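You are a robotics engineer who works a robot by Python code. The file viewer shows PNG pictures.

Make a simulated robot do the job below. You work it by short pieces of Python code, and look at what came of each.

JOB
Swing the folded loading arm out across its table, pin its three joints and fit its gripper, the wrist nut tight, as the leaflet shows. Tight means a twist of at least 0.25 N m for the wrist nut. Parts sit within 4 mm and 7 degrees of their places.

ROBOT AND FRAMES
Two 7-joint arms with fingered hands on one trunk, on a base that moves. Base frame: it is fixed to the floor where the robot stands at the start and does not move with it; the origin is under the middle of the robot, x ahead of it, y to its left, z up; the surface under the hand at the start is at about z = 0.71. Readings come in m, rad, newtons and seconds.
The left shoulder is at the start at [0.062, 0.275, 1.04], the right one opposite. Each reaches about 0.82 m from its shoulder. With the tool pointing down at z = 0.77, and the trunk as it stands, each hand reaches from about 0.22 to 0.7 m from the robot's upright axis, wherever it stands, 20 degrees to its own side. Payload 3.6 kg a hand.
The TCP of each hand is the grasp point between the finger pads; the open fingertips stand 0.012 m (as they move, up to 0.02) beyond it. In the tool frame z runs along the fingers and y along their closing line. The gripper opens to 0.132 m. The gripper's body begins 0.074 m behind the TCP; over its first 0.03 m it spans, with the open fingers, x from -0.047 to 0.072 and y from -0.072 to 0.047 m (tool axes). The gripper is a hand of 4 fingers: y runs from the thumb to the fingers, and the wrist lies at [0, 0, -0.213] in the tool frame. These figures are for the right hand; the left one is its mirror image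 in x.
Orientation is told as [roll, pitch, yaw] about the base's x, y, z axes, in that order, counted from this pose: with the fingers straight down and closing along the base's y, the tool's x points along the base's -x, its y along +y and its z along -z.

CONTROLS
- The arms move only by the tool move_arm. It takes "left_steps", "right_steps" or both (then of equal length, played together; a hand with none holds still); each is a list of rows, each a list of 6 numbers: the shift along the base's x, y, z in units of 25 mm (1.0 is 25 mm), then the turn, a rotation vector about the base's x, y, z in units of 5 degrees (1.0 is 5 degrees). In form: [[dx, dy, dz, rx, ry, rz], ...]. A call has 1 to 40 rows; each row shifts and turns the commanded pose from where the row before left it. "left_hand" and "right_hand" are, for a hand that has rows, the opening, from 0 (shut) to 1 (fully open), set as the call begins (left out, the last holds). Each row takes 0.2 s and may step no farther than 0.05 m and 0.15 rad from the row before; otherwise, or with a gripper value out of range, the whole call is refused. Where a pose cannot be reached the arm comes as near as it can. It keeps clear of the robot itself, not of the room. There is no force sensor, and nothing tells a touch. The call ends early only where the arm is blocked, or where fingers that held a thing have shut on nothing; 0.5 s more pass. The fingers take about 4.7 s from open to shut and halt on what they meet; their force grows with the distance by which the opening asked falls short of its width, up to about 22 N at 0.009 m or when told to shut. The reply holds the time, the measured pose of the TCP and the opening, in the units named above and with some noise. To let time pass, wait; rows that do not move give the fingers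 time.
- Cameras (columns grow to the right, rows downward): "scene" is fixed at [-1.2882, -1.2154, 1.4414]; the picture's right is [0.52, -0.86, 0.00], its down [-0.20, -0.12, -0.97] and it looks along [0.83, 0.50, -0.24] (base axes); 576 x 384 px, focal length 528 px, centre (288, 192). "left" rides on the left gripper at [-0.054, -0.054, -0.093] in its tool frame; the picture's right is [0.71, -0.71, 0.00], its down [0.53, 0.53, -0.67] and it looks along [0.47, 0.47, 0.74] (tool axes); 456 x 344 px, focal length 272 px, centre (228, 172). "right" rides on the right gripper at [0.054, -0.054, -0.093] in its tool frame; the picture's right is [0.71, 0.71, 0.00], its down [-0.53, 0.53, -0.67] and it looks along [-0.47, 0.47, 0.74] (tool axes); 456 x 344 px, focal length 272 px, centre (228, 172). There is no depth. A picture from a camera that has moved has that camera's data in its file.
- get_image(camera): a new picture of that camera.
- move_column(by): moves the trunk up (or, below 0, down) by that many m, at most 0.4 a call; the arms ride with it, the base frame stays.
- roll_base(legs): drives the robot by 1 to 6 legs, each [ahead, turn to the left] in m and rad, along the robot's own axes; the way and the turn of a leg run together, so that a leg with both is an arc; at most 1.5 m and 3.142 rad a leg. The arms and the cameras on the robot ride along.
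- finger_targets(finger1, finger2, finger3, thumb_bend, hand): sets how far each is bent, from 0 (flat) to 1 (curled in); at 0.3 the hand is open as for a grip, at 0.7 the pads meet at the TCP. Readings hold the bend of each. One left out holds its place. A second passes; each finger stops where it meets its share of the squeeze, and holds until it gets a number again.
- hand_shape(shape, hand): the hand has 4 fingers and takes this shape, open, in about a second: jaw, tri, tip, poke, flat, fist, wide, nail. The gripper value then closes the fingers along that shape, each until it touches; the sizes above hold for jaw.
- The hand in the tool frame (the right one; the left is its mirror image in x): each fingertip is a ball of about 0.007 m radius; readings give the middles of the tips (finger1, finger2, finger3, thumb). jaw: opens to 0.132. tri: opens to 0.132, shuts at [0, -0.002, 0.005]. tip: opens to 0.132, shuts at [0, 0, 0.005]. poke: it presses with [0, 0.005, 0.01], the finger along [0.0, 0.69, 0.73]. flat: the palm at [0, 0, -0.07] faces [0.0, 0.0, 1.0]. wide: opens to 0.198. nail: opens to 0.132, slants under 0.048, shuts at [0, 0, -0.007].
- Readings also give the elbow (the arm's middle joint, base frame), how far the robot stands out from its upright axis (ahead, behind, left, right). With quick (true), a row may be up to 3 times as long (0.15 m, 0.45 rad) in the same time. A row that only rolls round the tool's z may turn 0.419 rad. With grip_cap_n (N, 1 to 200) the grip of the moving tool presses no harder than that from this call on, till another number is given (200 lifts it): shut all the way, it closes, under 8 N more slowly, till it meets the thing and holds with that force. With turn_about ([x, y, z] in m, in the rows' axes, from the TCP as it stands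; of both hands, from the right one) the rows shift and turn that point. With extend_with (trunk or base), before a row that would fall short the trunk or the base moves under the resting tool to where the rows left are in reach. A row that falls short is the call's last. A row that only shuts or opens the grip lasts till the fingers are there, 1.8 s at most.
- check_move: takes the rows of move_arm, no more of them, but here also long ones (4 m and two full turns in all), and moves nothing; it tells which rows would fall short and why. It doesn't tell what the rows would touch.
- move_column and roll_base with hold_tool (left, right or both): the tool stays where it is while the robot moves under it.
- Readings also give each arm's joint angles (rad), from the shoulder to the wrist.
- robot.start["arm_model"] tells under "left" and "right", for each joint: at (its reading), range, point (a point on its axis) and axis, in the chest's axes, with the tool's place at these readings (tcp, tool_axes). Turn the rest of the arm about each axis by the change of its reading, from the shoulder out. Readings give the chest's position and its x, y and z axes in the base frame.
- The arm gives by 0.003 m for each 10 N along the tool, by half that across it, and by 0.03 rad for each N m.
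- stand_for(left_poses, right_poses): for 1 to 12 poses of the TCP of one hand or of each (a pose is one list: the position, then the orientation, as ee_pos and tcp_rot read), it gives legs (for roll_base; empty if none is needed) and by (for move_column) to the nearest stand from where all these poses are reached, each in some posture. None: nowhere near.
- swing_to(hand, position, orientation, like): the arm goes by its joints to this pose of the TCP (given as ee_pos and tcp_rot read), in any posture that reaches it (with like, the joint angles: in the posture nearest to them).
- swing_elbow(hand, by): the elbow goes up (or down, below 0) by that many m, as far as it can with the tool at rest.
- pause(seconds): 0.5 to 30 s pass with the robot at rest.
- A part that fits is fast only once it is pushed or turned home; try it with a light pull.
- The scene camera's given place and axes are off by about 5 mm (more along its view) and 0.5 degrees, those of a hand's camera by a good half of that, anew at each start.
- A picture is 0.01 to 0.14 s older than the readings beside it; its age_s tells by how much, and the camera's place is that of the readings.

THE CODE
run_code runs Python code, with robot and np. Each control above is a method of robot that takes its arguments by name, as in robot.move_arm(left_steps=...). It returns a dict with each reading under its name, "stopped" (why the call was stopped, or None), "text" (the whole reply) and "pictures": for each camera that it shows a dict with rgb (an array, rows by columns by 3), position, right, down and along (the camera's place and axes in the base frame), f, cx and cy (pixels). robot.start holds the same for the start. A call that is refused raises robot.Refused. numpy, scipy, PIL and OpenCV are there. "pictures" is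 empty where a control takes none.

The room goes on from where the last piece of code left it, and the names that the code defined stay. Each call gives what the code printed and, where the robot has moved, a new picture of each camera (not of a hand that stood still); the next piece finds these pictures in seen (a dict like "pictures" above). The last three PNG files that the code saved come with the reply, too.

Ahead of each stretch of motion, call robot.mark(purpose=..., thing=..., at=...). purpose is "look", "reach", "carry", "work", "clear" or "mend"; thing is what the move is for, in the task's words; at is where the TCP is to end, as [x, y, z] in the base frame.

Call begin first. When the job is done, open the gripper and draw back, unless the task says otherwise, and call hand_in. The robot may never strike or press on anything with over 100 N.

Request:
begin()

```text
The code runs in /workdir/runs/start0.
time: 0.0
left_ee_pos: [0.4156, 0.0511, 1.0428]
left_tcp_rot: [-0.001, 0.002, 0.0]
left_gripper_width: 0.1318
left_shape: jaw
left_bend: [0.3, 0.3, 0.3, 0.3]
left_fingertips: [[-0.0733, 0.0002, 0.0047], [0.0003, 0.072, 0.0051], [0.0733, -0.0003, 0.005], [0.0008, -0.0731, 0.0046]]
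left_joint angles: [1.925, 0.625, -0.993, 1.545, -1.236, 1.923, -0.127]
left_elbow: [0.3537, 0.3126, 1.1498]
right_ee_pos: [0.3942, -0.2794, 1.0733]
right_tcp_rot: [0.0, 0.0, 0.0]
right_gripper_width: 0.1321
right_shape: jaw
right_bend: [0.3, 0.3, 0.3, 0.3]
right_fingertips: [[0.0721, -0.0002, 0.0053], [-0.0008, 0.0719, 0.0051], [-0.0717, -0.0005, 0.0051], [0.0, -0.0733, 0.005]]
right_joint angles: [1.815, 1.295, -0.937, 1.822, 2.077, -2.011, -0.471]
right_elbow: [0.2549, -0.4972, 1.1557]
trunk travel left (down, up): [-0.294, 0.382]
robot x, y, heading: [-0.0009, -0.0012, -0.002]
stands out: [0.497, 0.25, 0.379, 0.564]
chest position: [0.023, -0.001, 1.017]
chest axes: [[0.9949, 0.0001, -0.1009], [-0.0001, 1.0, 0.0], [0.1009, 0.0, 0.9949]]
at 0 s; pictures: scene, right, left
```

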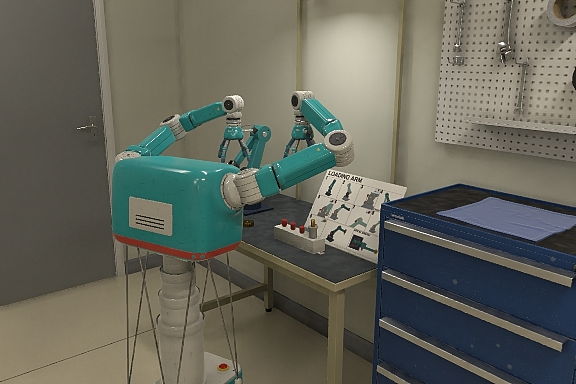

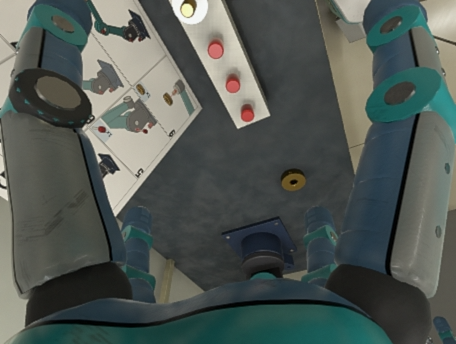

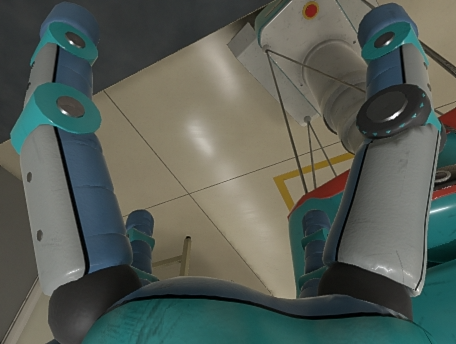

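```python
import cv2, os, json
from PIL import Image
print(robot.start.keys())
print(robot.start['arm_model'])
P=robot.start['pictures']
for k,v in P.items():
    print(k,{a:b for a,b in v.items() if a!='rgb'})
def crop(p,box,s,name):
    im=p['rgb'] if isinstance(p,dict) else p
    x0,y0,x1,y1=box
    c=cv2.resize(np.ascontiguousarray(im[y0:y1,x0:x1]),None,fx=s,fy=s,interpolation=cv2.INTER_CUBIC)
    Image.fromarray(c).save(name)
crop(P['scene'],(200,80,420,280),5,'a.png')
crop(P['right'],(0,0,456,344),3,'b.png')
crop(P['scene'],(300,160,420,270),9,'c.png')
print(os.listdir('.'))
```

```text
dict_keys(['stopped', 'text', 'time', 'left_ee_pos', 'left_tcp_rot', 'left_gripper_width', 'left_shape', 'left_bend', 'left_fingertips', 'left_joint angles', 'left_elbow', 'right_ee_pos', 'right_tcp_rot', 'right_gripper_width', 'right_shape', 'right_bend', 'right_fingertips', 'right_joint angles', 'right_elbow', 'trunk travel left (down, up)', 'robot x, y, heading', 'stands out', 'chest position', 'chest axes', 'pictures', 'arm_model'])
{'left': {'at': [1.92527, 0.62553, -0.99239, 1.54462, -1.23534, 1.92265, -0.12793], 'range': [[-1.15192, 2.96706], [-0.40143, 2.56563], [-2.56563, 2.56563], [0.03491, 2.51327], [-2.86234, 2.86234], [-2.00713, 2.00713], [-3.00197, 3.00197]], 'point': [[0.0188, 0.2146, 0.0014], [0.0377, 0.2746, 0.0273], [0.1208, 0.2941, 0.0656], [0.3166, 0.3123, 0.1651], [0.3502, 0.2333, 0.2095], [0.3667, 0.051, 0.279], [0.3722, 0.051, 0.2243]], 'axis': [[0.0003, -0.9553, -0.2955], [-0.348, -0.2771, 0.8956], [-0.8882, -0.2084, -0.4096], [0.4555, -0.2808, -0.8448], [-0.0843, 0.9311, -0.3549], [0.9868, 0.1275, 0.1001], [-0.1009, -0.0001, 0.9949]], 'slides': [False, False, False, False, False, False, False], 'tcp': [0.3882, 0.051, 0.0672], 'tool_axes': [[-0.9949, 0.0, -0.1009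], [0.0, 1.0, 0.0001], [0.1009, 0.0001, -0.9949]]}, 'right': {'at': [1.81584, 1.29538, -0.93759, 1.82125, 2.07677, -2.01114, -0.47159], 'range': [[-1.15192, 2.96706], [-0.40143, 2.56563], [-2.56563, 2.56563], [0.03491, 2.51327], [-2.86234, 2.86234], [-2.00713, 2.00713], [-3.00197, 3.00197]], 'point': [[0.0188, -0.2145, 0.0014], [0.0383, -0.2752, 0.0253], [0.0877, -0.3466, 0.0604], [0.2179, -0.4945, 0.159], [0.2701, -0.4371, 0.2166], [0.3417, -0.2792, 0.3077], [0.3472, -0.2792, 0.253]], 'axis': [[-0.0003, -0.9553, 0.2955], [0.2435, -0.2867, -0.9266], [0.5276, -0.7625, 0.3746], [-0.6779, -0.1121, 0.7266], [0.3653, 0.8063, 0.4652], [0.8866, -0.4536, 0.0901], [0.1009, -0.0003, -0.9949]], 'slides': [False, False, False, False, False, False, False], 'tcp': [0.3631, -0.2793, 0.0959], 'tool_axes': [[-0.9949, -0.0008, -0.1009], [-0.0007, 1.0, -0.0004], [0.1009, -0.0003, -0.9949]]}}
scene {'position': array([-1.2882, -1.2154,  1.4414]), 'right': array([ 0.5161, -0.8565,  0.    ]), 'down': array([-0.2032, -0.1224, -0.9715]), 'along': array([ 0.8321,  0.5014, -0.2372]), 'f': 527.5, 'cx': 288.0, 'cy': 192.0, 'age_s': 0.054}
right {'position': array([ 0.3393, -0.3338,  1.1663]), 'right': array([-7.075e-01,  7.067e-01,  4.000e-04]), 'down': array([0.5262, 0.5266, 0.6677]), 'along': array([ 0.4716,  0.4727, -0.7444]), 'f': 272.4, 'cx': 228.0, 'cy': 172.0, 'age_s': 0.031}
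left {'position': array([ 0.4714, -0.0024,  1.1345]), 'right': array([-0.7074, -0.7069,  0.0008]), 'down': array([-0.5253,  0.5265,  0.6685]), 'along': array([-0.4729,  0.4724, -0.7438]), 'f': 272.4, 'cx': 228.0, 'cy': 172.0, 'age_s': 0.026}
['now.json', '.link', '.new', 'a.png', '.mark', 'c.png', '.shown', 'printed.txt', 'pics', 'b.png']
at 0 s; pictures: a.png, b.png, c.png
```

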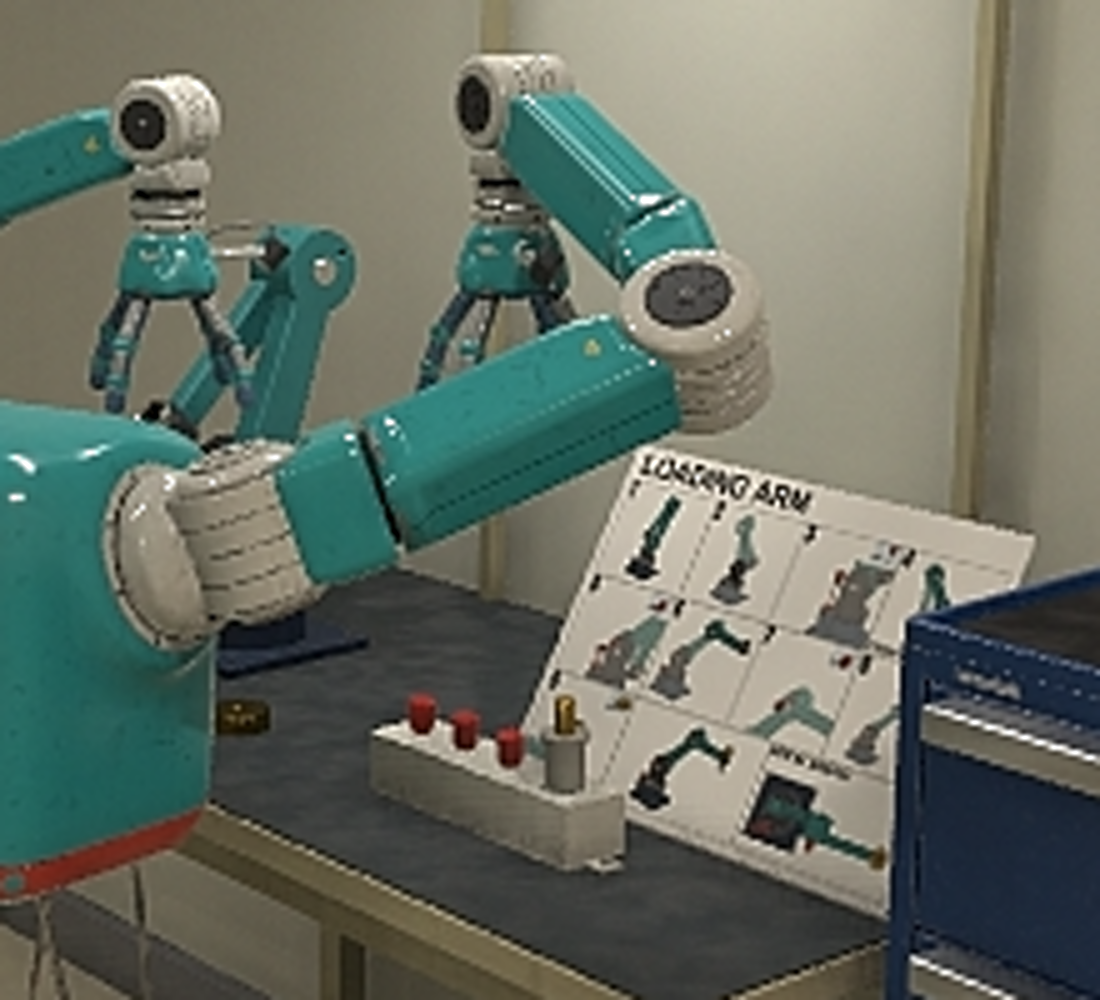

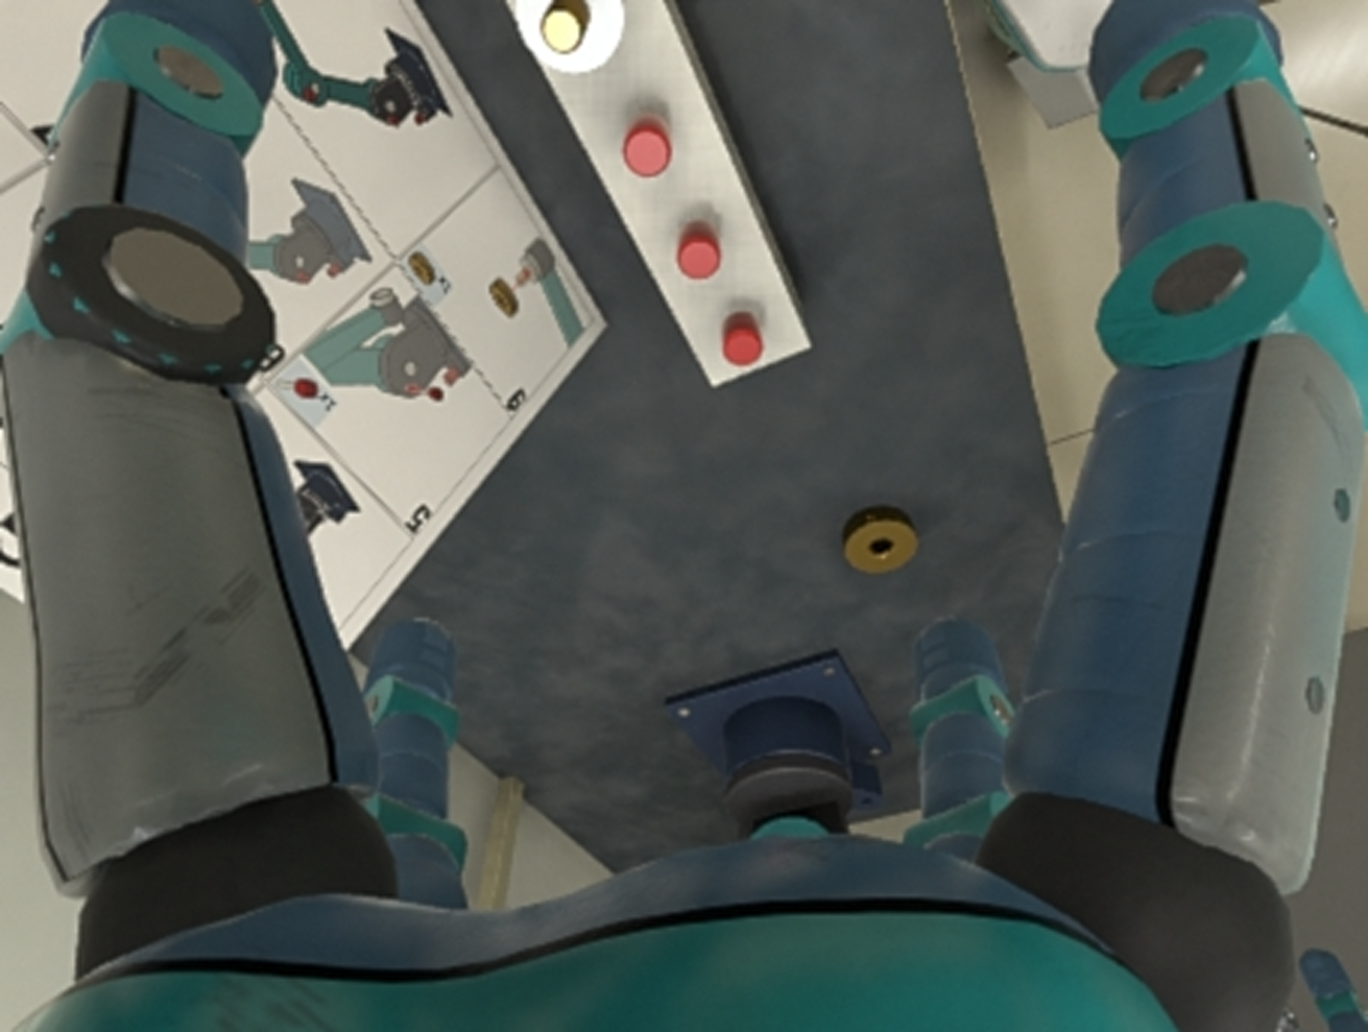

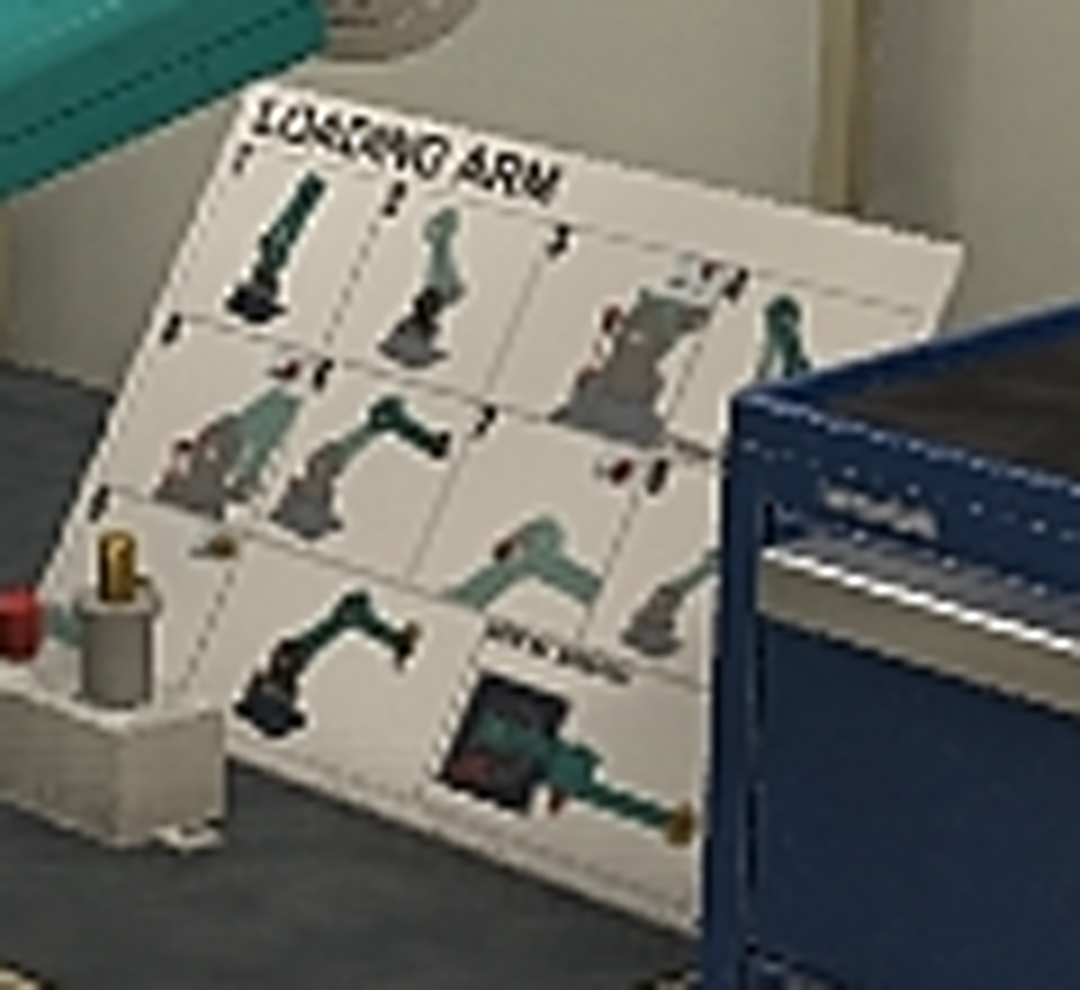

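```python
from scipy.spatial.transform import Rotation as Rot
np.set_printoptions(precision=4,suppress=True,linewidth=150)
def ray(p,u,v):
    d=np.array(p['along'])+np.array(p['right'])*(u-p['cx'])/p['f']+np.array(p['down'])*(v-p['cy'])/p['f']
    return np.array(p['position']),d/np.linalg.norm(d)
def onz(p,u,v,z):
    o,d=ray(p,u,v); return o+d*(z-o[2])/d[2]
def proj(p,X):
    d=np.array(X)-p['position']; z=d@p['along']
    return np.stack([p['cx']+p['f']*(d@p['right'])/z,p['cy']+p['f']*(d@p['down'])/z],-1)
def tri(obs):
    A=np.zeros((3,3));b=np.zeros(3)
    for p,u,v in obs:
        o,d=ray(p,u,v);M=np.eye(3)-np.outer(d,d);A+=M;b+=M@o
    X=np.linalg.solve(A,b)
    return X,[np.round(proj(p,X)-[u,v],1) for p,u,v in obs]
S0,R0,L0=P['scene'],P['right'],P['left']
s=lambda x,y:(S0,200+x/5,80+y/5)
r=lambda x,y:(R0,x/3,y/3)
print('nut',tri([s(243,708),r(880,545)]))
print('pin1',tri([s(422,699),r(742,346)]))
print('pin2',tri([s(465,715),r(698,257)]))
print('pin3',tri([s(511,732),r(647,153)]))
print('stud',tri([s(566,700),r(562,31)]))
print('plate corner',tri([s(367,643),r(667,700)]))
for q in [(667,700),(836,652),(890,752),(605,322),(945,0),(1060,520),(460,745),(615,870),(850,820)]:
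    print(q,onz(*r(*q),0.71))
for q in [(337,284),(378,271),(240,243)]: print(q,onz(S0,*q,0.71))
print('leaf', onz(*s(890,915),0.71),onz(*s(630,820),0.71))
print('leaf top-left',tri([s(637,450),r(345,645)]))
for y in (0.0,0.05,0.1,0.15,0.2):
    o,d=ray(*s(322,268));print(o+d*(y-o[1])/d[1])
print(robot.start['text'])
```

```text
nut (array([0.5181, 0.0583, 0.761 ]), [array([3.1, 2. ]), array([6.4, 4.6])])
pin1 (array([ 0.4552, -0.1621,  0.8255]), [array([3. , 0.8]), array([8.1, 3.4])])
pin2 (array([ 0.4391, -0.2103,  0.8254]), [array([2.7, 0.4]), array([7.9, 2.9])])
pin3 (array([ 0.4239, -0.2582,  0.8245]), [array([2.2, 0.1]), array([6.9, 2.2])])
stud (array([ 0.406 , -0.3137,  0.8647]), [array([ 1.7, -0.1]), array([6.7, 1.9])])
plate corner (array([0.7474, 0.0748, 0.7654]), [array([3.1, 1.4]), array([5.6, 3.3])])
(667, 700) [0.8038 0.1091 0.71  ]
(836, 652) [0.6474 0.1647 0.71  ]
(890, 752) [0.7077 0.3306 0.71  ]
(605, 322) [ 0.5491 -0.1926  0.71  ]
(945, 0) [ 0.3054 -0.1906  0.71  ]
(1060, 520) [0.4308 0.1591 0.71  ]
(460, 745) [1.0048 0.0154 0.71  ]
(615, 870) [1.1004 0.3089 0.71  ]
(850, 820) [0.8211 0.4134 0.71  ]
(337, 284) [ 0.2309 -0.4951  0.71  ]
(378, 271) [ 0.4122 -0.5715  0.71  ]
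(240, 243) [0.4026 0.0381 0.71  ]
leaf [ 0.4864 -0.542   0.71  ] [ 0.5773 -0.2761  0.71  ]
leaf top-left (array([ 0.5321, -0.286 ,  1.0291]), [array([-3. ,  0.9]), array([-16.7,   1.3])])
[0.5384 0.     1.1566]
[0.6136 0.05   1.1449]
[0.6887 0.1    1.1332]
[0.7639 0.15   1.1215]
[0.839  0.2    1.1097]
time: 0.0
left_ee_pos: [0.4156, 0.0511, 1.0428]
left_tcp_rot: [-0.001, 0.002, 0.0]
left_gripper_width: 0.1318
left_shape: jaw
left_bend: [0.3, 0.3, 0.3, 0.3]
left_fingertips: [[-0.0733, 0.0002, 0.0047], [0.0003, 0.072, 0.0051], [0.0733, -0.0003, 0.005], [0.0008, -0.0731, 0.0046]]
left_joint angles: [1.925, 0.625, -0.993, 1.545, -1.236, 1.923, -0.127]
left_elbow: [0.3537, 0.3126, 1.1498]
right_ee_pos: [0.3942, -0.2794, 1.0733]
right_tcp_rot: [0.0, 0.0, 0.0]
right_gripper_width: 0.1321
right_shape: jaw
right_bend: [0.3, 0.3, 0.3, 0.3]
right_fingertips: [[0.0721, -0.0002, 0.0053], [-0.0008, 0.0719, 0.0051], [-0.0717, -0.0005, 0.0051], [0.0, -0.0733, 0.005]]
right_joint angles: [1.815, 1.295, -0.937, 1.822, 2.077, -2.011, -0.471]
right_elbow: [0.2549, -0.4972, 1.1557]
trunk travel left (down, up): [-0.294, 0.382]
robot x, y, heading: [-0.0009, -0.0012, -0.002]
stands out: [0.497, 0.25, 0.379, 0.564]
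chest position: [0.023, -0.001, 1.017]
chest axes: [[0.9949, 0.0001, -0.1009], [-0.0001, 1.0, 0.0], [0.1009, 0.0, 0.9949]]
at 0 s; pictures: none, as the robot has not moved
```

```python
RB=np.diag([-1.,1.,-1.])
def rpy2R(r): return Rot.from_euler('xyz',r).as_matrix()@RB
def R2rpy(R): return Rot.from_matrix(R@RB.T).as_euler('xyz')
def Rz(d): return Rot.from_euler('z',d,degrees=True).as_matrix()
def Rax(a,d): a=np.array(a,float); return Rot.from_rotvec(a/np.linalg.norm(a)*np.radians(d)).as_matrix()
st=dict(robot.start)
def upd(r):
    for k,v in r.items():
        if k!='pictures': st[k]=v
    return r
def pose(h): return np.array(st[h+'_ee_pos'],float),rpy2R(st[h+'_tcp_rot'])
def seg(p0,R0,p1,R1,n):
    rv=Rot.from_matrix(R1@R0.T).as_rotvec()
    return [list((np.array(p1)-p0)/n/0.025)+list(np.degrees(rv)/n/5)]*n
def nrows(p0,R0,p1,R1,dl=0.03,da=7):
    return max(1,int(np.ceil(np.linalg.norm(np.array(p1)-p0)/dl)),int(np.ceil(np.degrees(Rot.from_matrix(R1@R0.T).magnitude())/da)))
def rows(h,wps,dl=0.03,da=7,start=None):
    p,R=start if start is not None else pose(h); out=[]
    for w in wps:
        p1=np.array(w[0],float);R1=w[1] if w[1] is not None else R
        n=w[2] if len(w)>2 else nrows(p,R,p1,R1,dl,da)
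        out+=seg(p,R,p1,R1,n);p,R=p1,R1
    return [[float(x) for x in r] for r in out]
def show(*hs):
    print('t',st['time'],'stopped',st.get('stopped'))
    for h in hs: print(h,st[h+'_ee_pos'],np.round(np.degrees(st[h+'_tcp_rot']),1),'w',st[h+'_gripper_width'],'bend',st[h+'_bend'],'q',st[h+'_joint angles'],'elb',st[h+'_elbow'])
rr=rows('right',[([0.40,-0.335,1.06],Rz(-62)@RB,16)])
print(robot.check_move(right_steps=rr)['text'])
ll=rows('left',[([0.42,0.08,1.08],Rz(-109)@RB,16)])
print(robot.check_move(left_steps=ll)['text'])
g=robot.get_image(camera='scene'); print(g['text'],g.keys())
```

```text
every row is in reach
right fingertips at the last pose, as now bent (base frame): [[0.366, -0.272, 1.057], [0.463, -0.301, 1.057], [0.433, -0.399, 1.057], [0.335, -0.369, 1.057]]
every row is in reach
left fingertips at the last pose, as now bent (base frame): [[0.396, 0.011, 1.076], [0.489, 0.056, 1.076], [0.443, 0.149, 1.076], [0.351, 0.104, 1.076]]
taken dict_keys(['stopped', 'text', 'taken', 'pictures'])
at 0 s; pictures: scene
```

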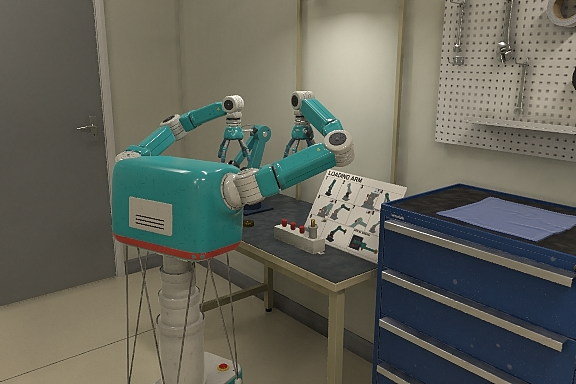

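```python
RL=Rax([np.sin(np.radians(26)),-np.cos(np.radians(26)),0],33)@Rz(-109)@RB
print(RL[:,2])
ll=rows('left',[([0.45,0.07,1.06],RL,16)])
rr=rows('right',[([0.40,-0.335,1.06],Rz(-62)@RB,16)])
c=robot.check_move(left_steps=ll,right_steps=rr)['text'];print(c)
if c.startswith('every row'):
    robot.mark(purpose='look',thing='leaflet and loading arm',at=[0.40,-0.335,1.06])
    r_=upd(robot.move_arm(left_steps=ll,right_steps=rr))
    show('left','right')
```

```text
[ 0.4895  0.2388 -0.8387]
every row is in reach
left fingertips at the last pose, as now bent (base frame): [[0.435, 0.006, 1.029], [0.513, 0.044, 1.085], [0.467, 0.137, 1.085], [0.389, 0.099, 1.029]]
right fingertips at the last pose, as now bent (base frame): [[0.366, -0.272, 1.057], [0.463, -0.301, 1.057], [0.433, -0.399, 1.057], [0.335, -0.369, 1.057]]
t 4.3 stopped None
left [0.4482, 0.0709, 1.0603] [  24.4   22.5 -104. ] w 0.1318 bend [0.3, 0.3, 0.3, 0.3] q [2.288, 0.705, -1.435, 1.756, -1.431, 1.721, -1.995] elb [0.3017, 0.3053, 1.2423]
right [0.3991, -0.3348, 1.0618] [  0.1   0.3 -62.1] w 0.1321 bend [0.3, 0.3, 0.3, 0.3] q [1.991, 1.489, -1.286, 1.817, 2.096, -1.881, 0.363] elb [0.2011, -0.5212, 1.1735]
at 4 s; pictures: scene, right, left
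```

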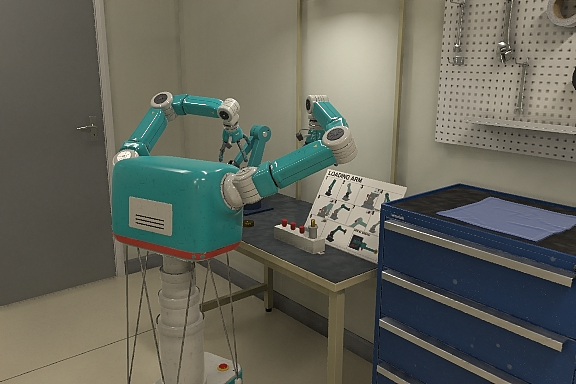

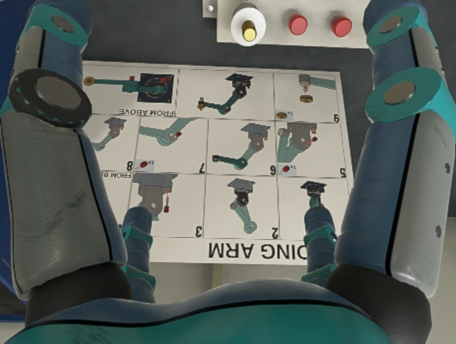

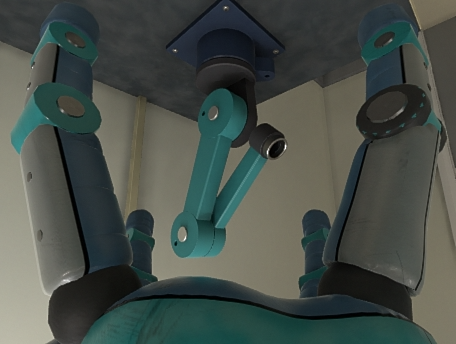

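```python
def snap(cam,n=6):
    ims=[];ps=[]
    for i in range(n):
        p=robot.get_image(camera=cam)['pictures'][cam];ims.append(p['rgb'].astype(float));ps.append(p)
    q=dict(p);q['rgb']=np.clip(np.mean(ims,0)+.5,0,255).astype(np.uint8)
    for k in('position','right','down','along'): q[k]=np.mean([x[k] for x in ps],0)
    return q
def crop(p,box,s,name,flip=False,gamma=1.0,grid=0):
    im=p['rgb'] if isinstance(p,dict) else p
    x0,y0,x1,y1=box
    c=cv2.resize(np.ascontiguousarray(im[y0:y1,x0:x1]),None,fx=s,fy=s,interpolation=cv2.INTER_LANCZOS4)
    if gamma!=1: c=(255*(c/255.)**gamma).astype(np.uint8)
    if flip: c=c[::-1,::-1]
    Image.fromarray(np.ascontiguousarray(c)).save(name)
R1=snap('right');L1=snap('left');S1=snap('scene')
crop(R1,(76,56,366,272),5,'a.png',flip=True)
crop(L1,(150,0,310,270),5,'b.png',flip=True,gamma=0.6)
crop(S1,(200,110,290,240),8,'c.png',gamma=0.7)
```

```text
at 4 s; pictures: a.png, b.png, c.png
```

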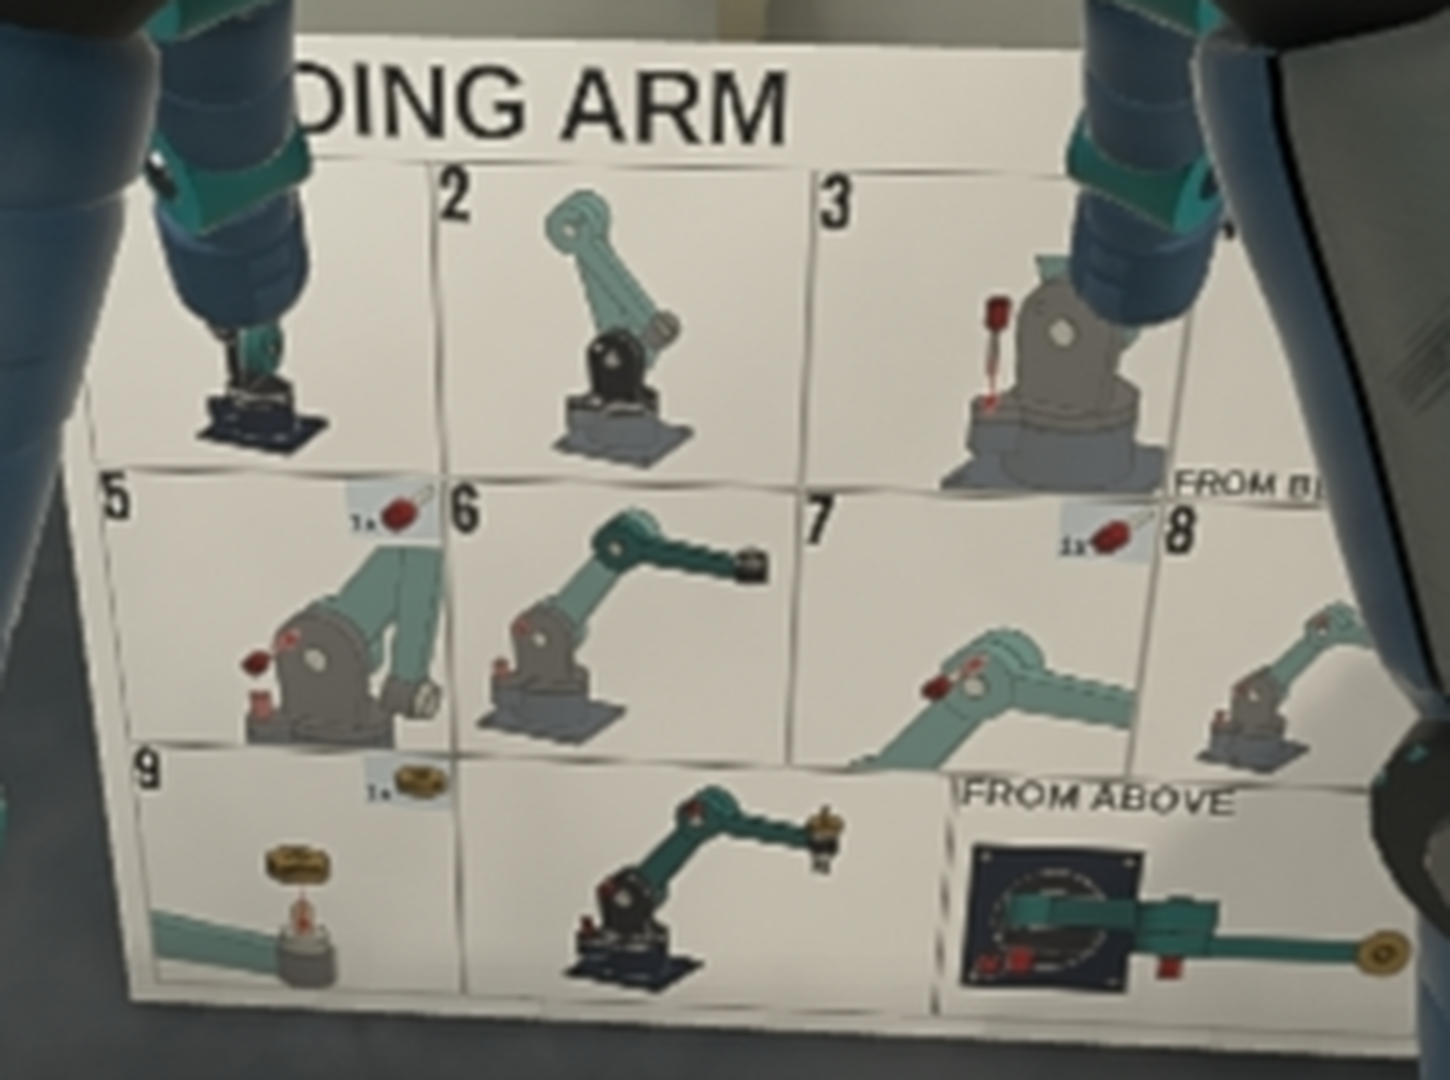

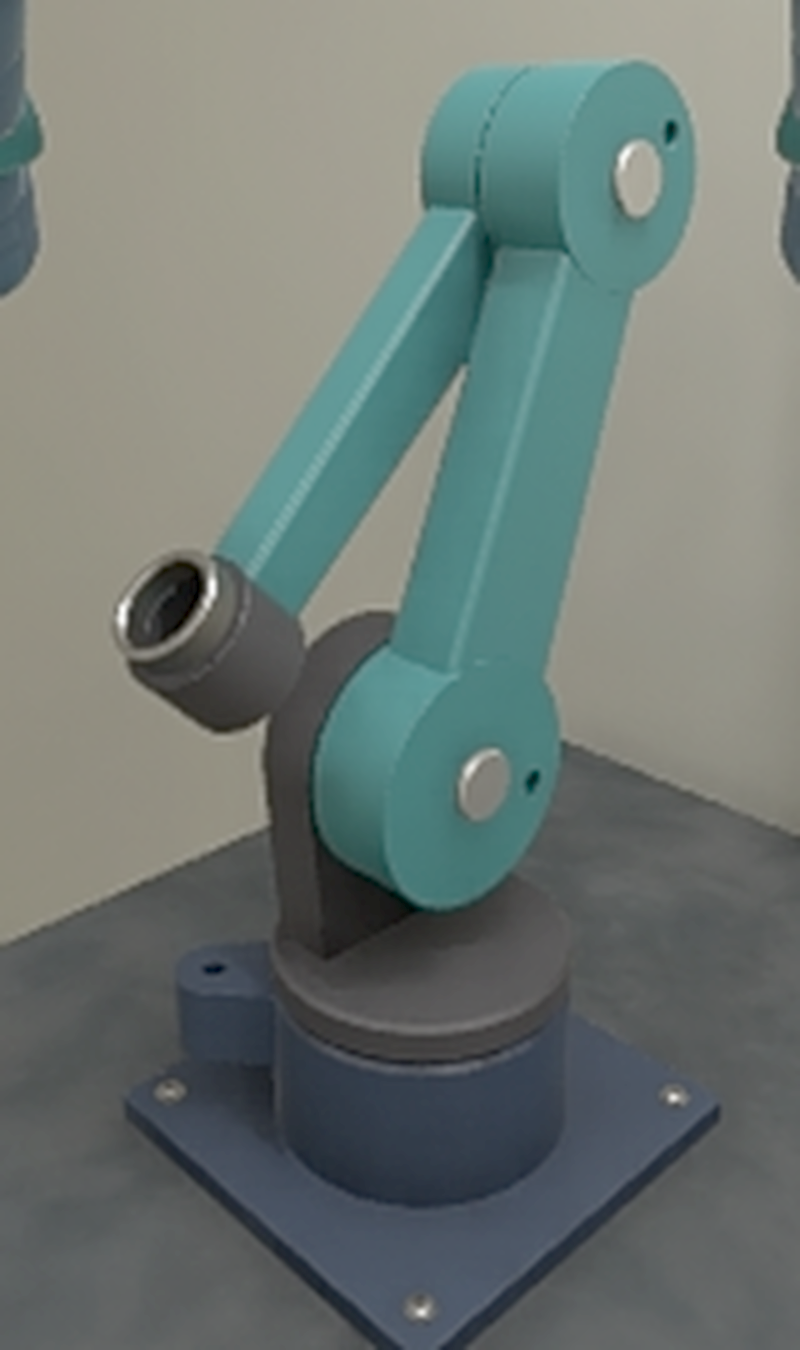

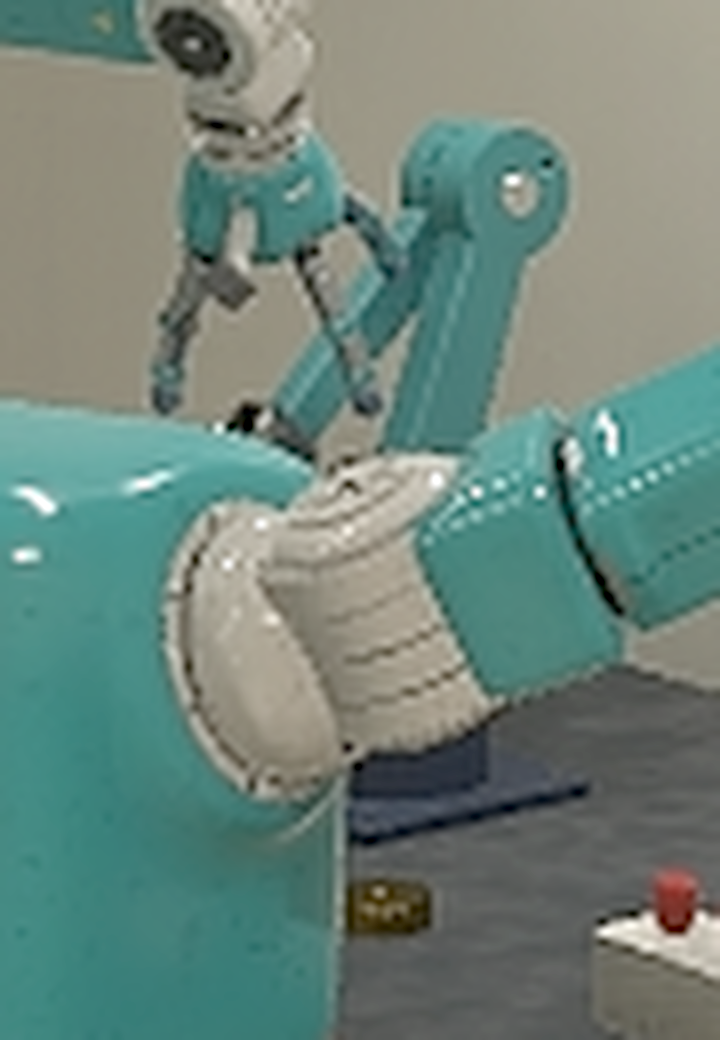

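```python
def cpx(p,box,s,flip=False):
    x0,y0,x1,y1=box
    if flip: return lambda x,y:(p,x1-x/s,y1-y/s)
    return lambda x,y:(p,x0+x/s,y0+y/s)
l1=cpx(L1,(150,0,310,270),5,True); r1=cpx(R1,(76,56,366,272),5,True); s1=cpx(S1,(200,110,290,240),8)
print('screw near',tri([l1(421,1307),r(829,671)]))
print('screw right',tri([l1(675,1096),r(684,712)]))
print('screw left',tri([l1(170,1090),r(876,750)]))
print('elbow cap',tri([l1(640,178),s1(520,192)]))
print('pin1',tri([(R1,343,26),r(742,346),s(422,699)]))
print('pin2',tri([(R1,343,26),r(698,257),s(465,715)]))
print('leaf bl',tri([r1(130,1000),r(605,322)]), onz(*r1(130,1000),0.72), onz(*r1(1415,1050),0.72))
print('3',tri([r1(835,200),(S0,300+556/9,160+240/9)]))
print('8',tri([r1(1180,530),(S0,300+657/9,160+478/9)]))
print('4',tri([r1(1222,215),(S0,300+737/9,160+285/9)]))
print('9',tri([r1(147,770),(S0,300+98/9,160+503/9),r(516,402)]))
```

```text
screw near (array([0.664 , 0.1713, 0.7219]), [array([ 0.3, -2.3]), array([-0.4,  1.1])])
screw right (array([0.797 , 0.1237, 0.7225]), [array([ 0. , -1.4]), array([-0.3,  0.9])])
screw left (array([0.7089, 0.3022, 0.7243]), [array([ 0.4, -2.2]), array([-0.4,  1.4])])
elbow cap (array([0.7911, 0.1583, 1.0964]), [array([ 3.1, 12.1]), array([1.2, 4.1])])
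pin1 (array([ 0.439 , -0.1879,  0.8359]), [array([29.6, -5. ]), array([  5.1, -12.1]), array([6.5, 0.3])])
pin2 (array([ 0.4384, -0.2121,  0.8258]), [array([ 2.5, -0.7]), array([7.4, 1.7]), array([3. , 0.5])])
leaf bl (array([ 0.6017, -0.1563,  0.5984]), [array([-1. , -0.4]), array([0.2, 0.9])]) [ 0.5425 -0.1891  0.72  ] [ 0.4089 -0.5734  0.72  ]
3 (array([ 0.572 , -0.4247,  0.9681]), [array([-2.4,  6.2]), array([-1.2,  1.5])])
8 (array([ 0.5093, -0.5012,  0.89  ]), [array([-1.9,  3.6]), array([-1. ,  0.9])])
4 (array([ 0.5496, -0.516 ,  0.9621]), [array([-3.3,  7.7]), array([-1.4,  2.1])])
9 (array([ 0.5516, -0.2262,  0.8311]), [array([0.6, 0.5]), array([ 1.9, -0.1]), array([5.5, 0.3])])
at 4 s; pictures: none, as the robot has not moved
```

```python
def mv(h,wps,hand=None,dl=0.03,da=7,check=True,**kw):
    rs=rows(h,wps,dl,da)
    if check:
        c=robot.check_move(**{h+'_steps':rs})['text']
        if not c.startswith('every row'):
            print('NOT MOVED:',c);raise RuntimeError('unreachable')
    a={h+'_steps':rs}
    if hand is not None:a[h+'_hand']=float(hand)
    r=upd(robot.move_arm(**a,**kw));show(h);return r
robot.mark(purpose='look',thing='leaflet',at=[0.405,-0.45,1.025])
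mv('right',[([0.405,-0.45,1.025],Rz(-74)@RB)],dl=0.02)
R2=snap('right')
crop(R2,(76,20,366,280),4,'a.png',flip=True)
crop(R2,(170,100,300,240),8,'b.png',flip=True)
```

```text
t 6.2 stopped None
right [0.4062, -0.4501, 1.0253] [ -0.2  -0.1 -73.8] w 0.1321 bend [0.3, 0.3, 0.3, 0.3] q [1.84, 1.698, -1.316, 1.733, 1.962, -1.857, 0.208] elb [0.1504, -0.5552, 1.1482]
at 6 s; pictures: scene, right, a.png, b.png
```

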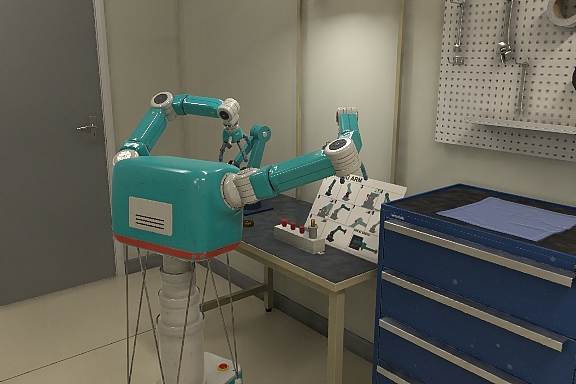

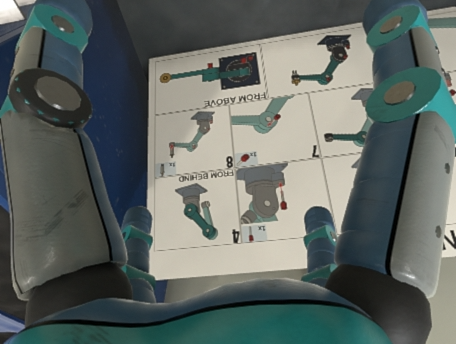

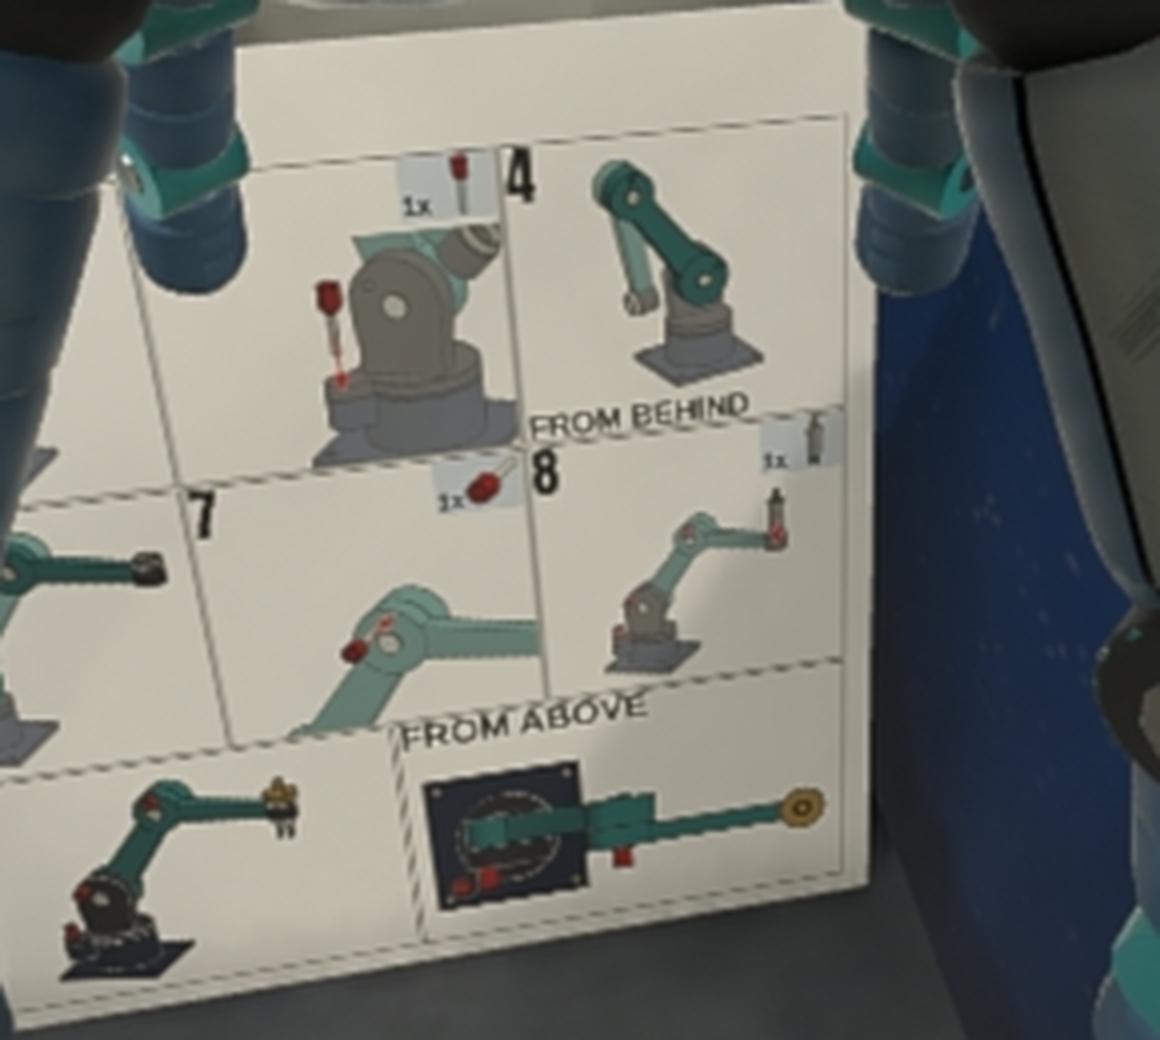

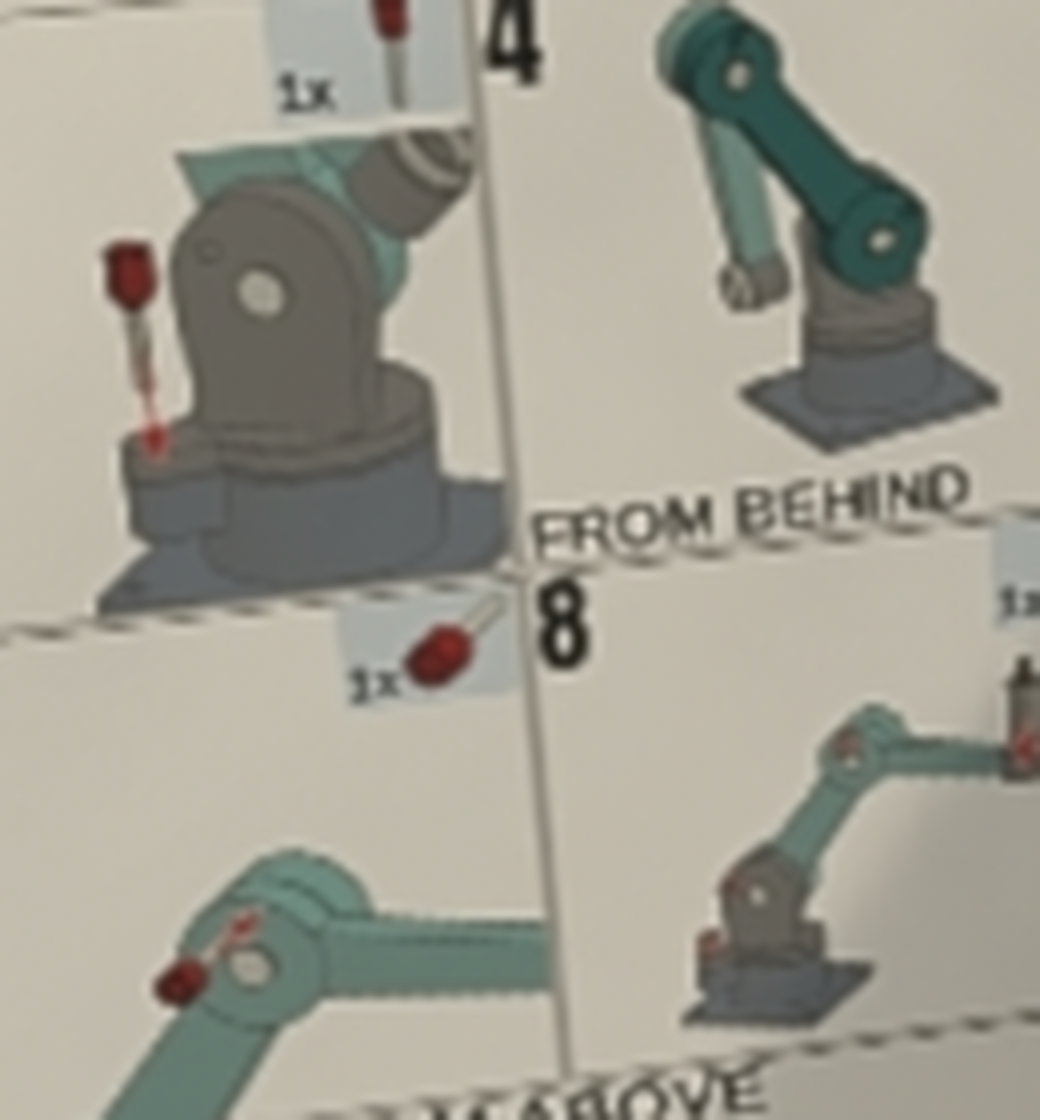

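```python
ps=[robot.get_image(camera='left') for i in range(8)]
print(ps[0]['taken'])
for k in('position','along','right'):
    a=np.array([x['pictures']['left'][k] for x in ps]);print(k,a.mean(0),a.std(0))
L1=snap('left',12)
crop(L1,(160,0,295,100),9,'a.png',flip=True,gamma=0.55)
crop(L1,(185,75,295,170),11,'b.png',flip=True,gamma=0.55)
crop(L1,(165,180,255,265),11,'c.png',flip=True,gamma=0.55)
```

```text
position [0.3452 0.0187 1.0974] [0. 0. 0.]
along [ 0.8661  0.4232 -0.2658] [0. 0. 0.]
right [-0.4389  0.8985  0.0005] [0. 0. 0.]
at 6 s; pictures: a.png, b.png, c.png
```

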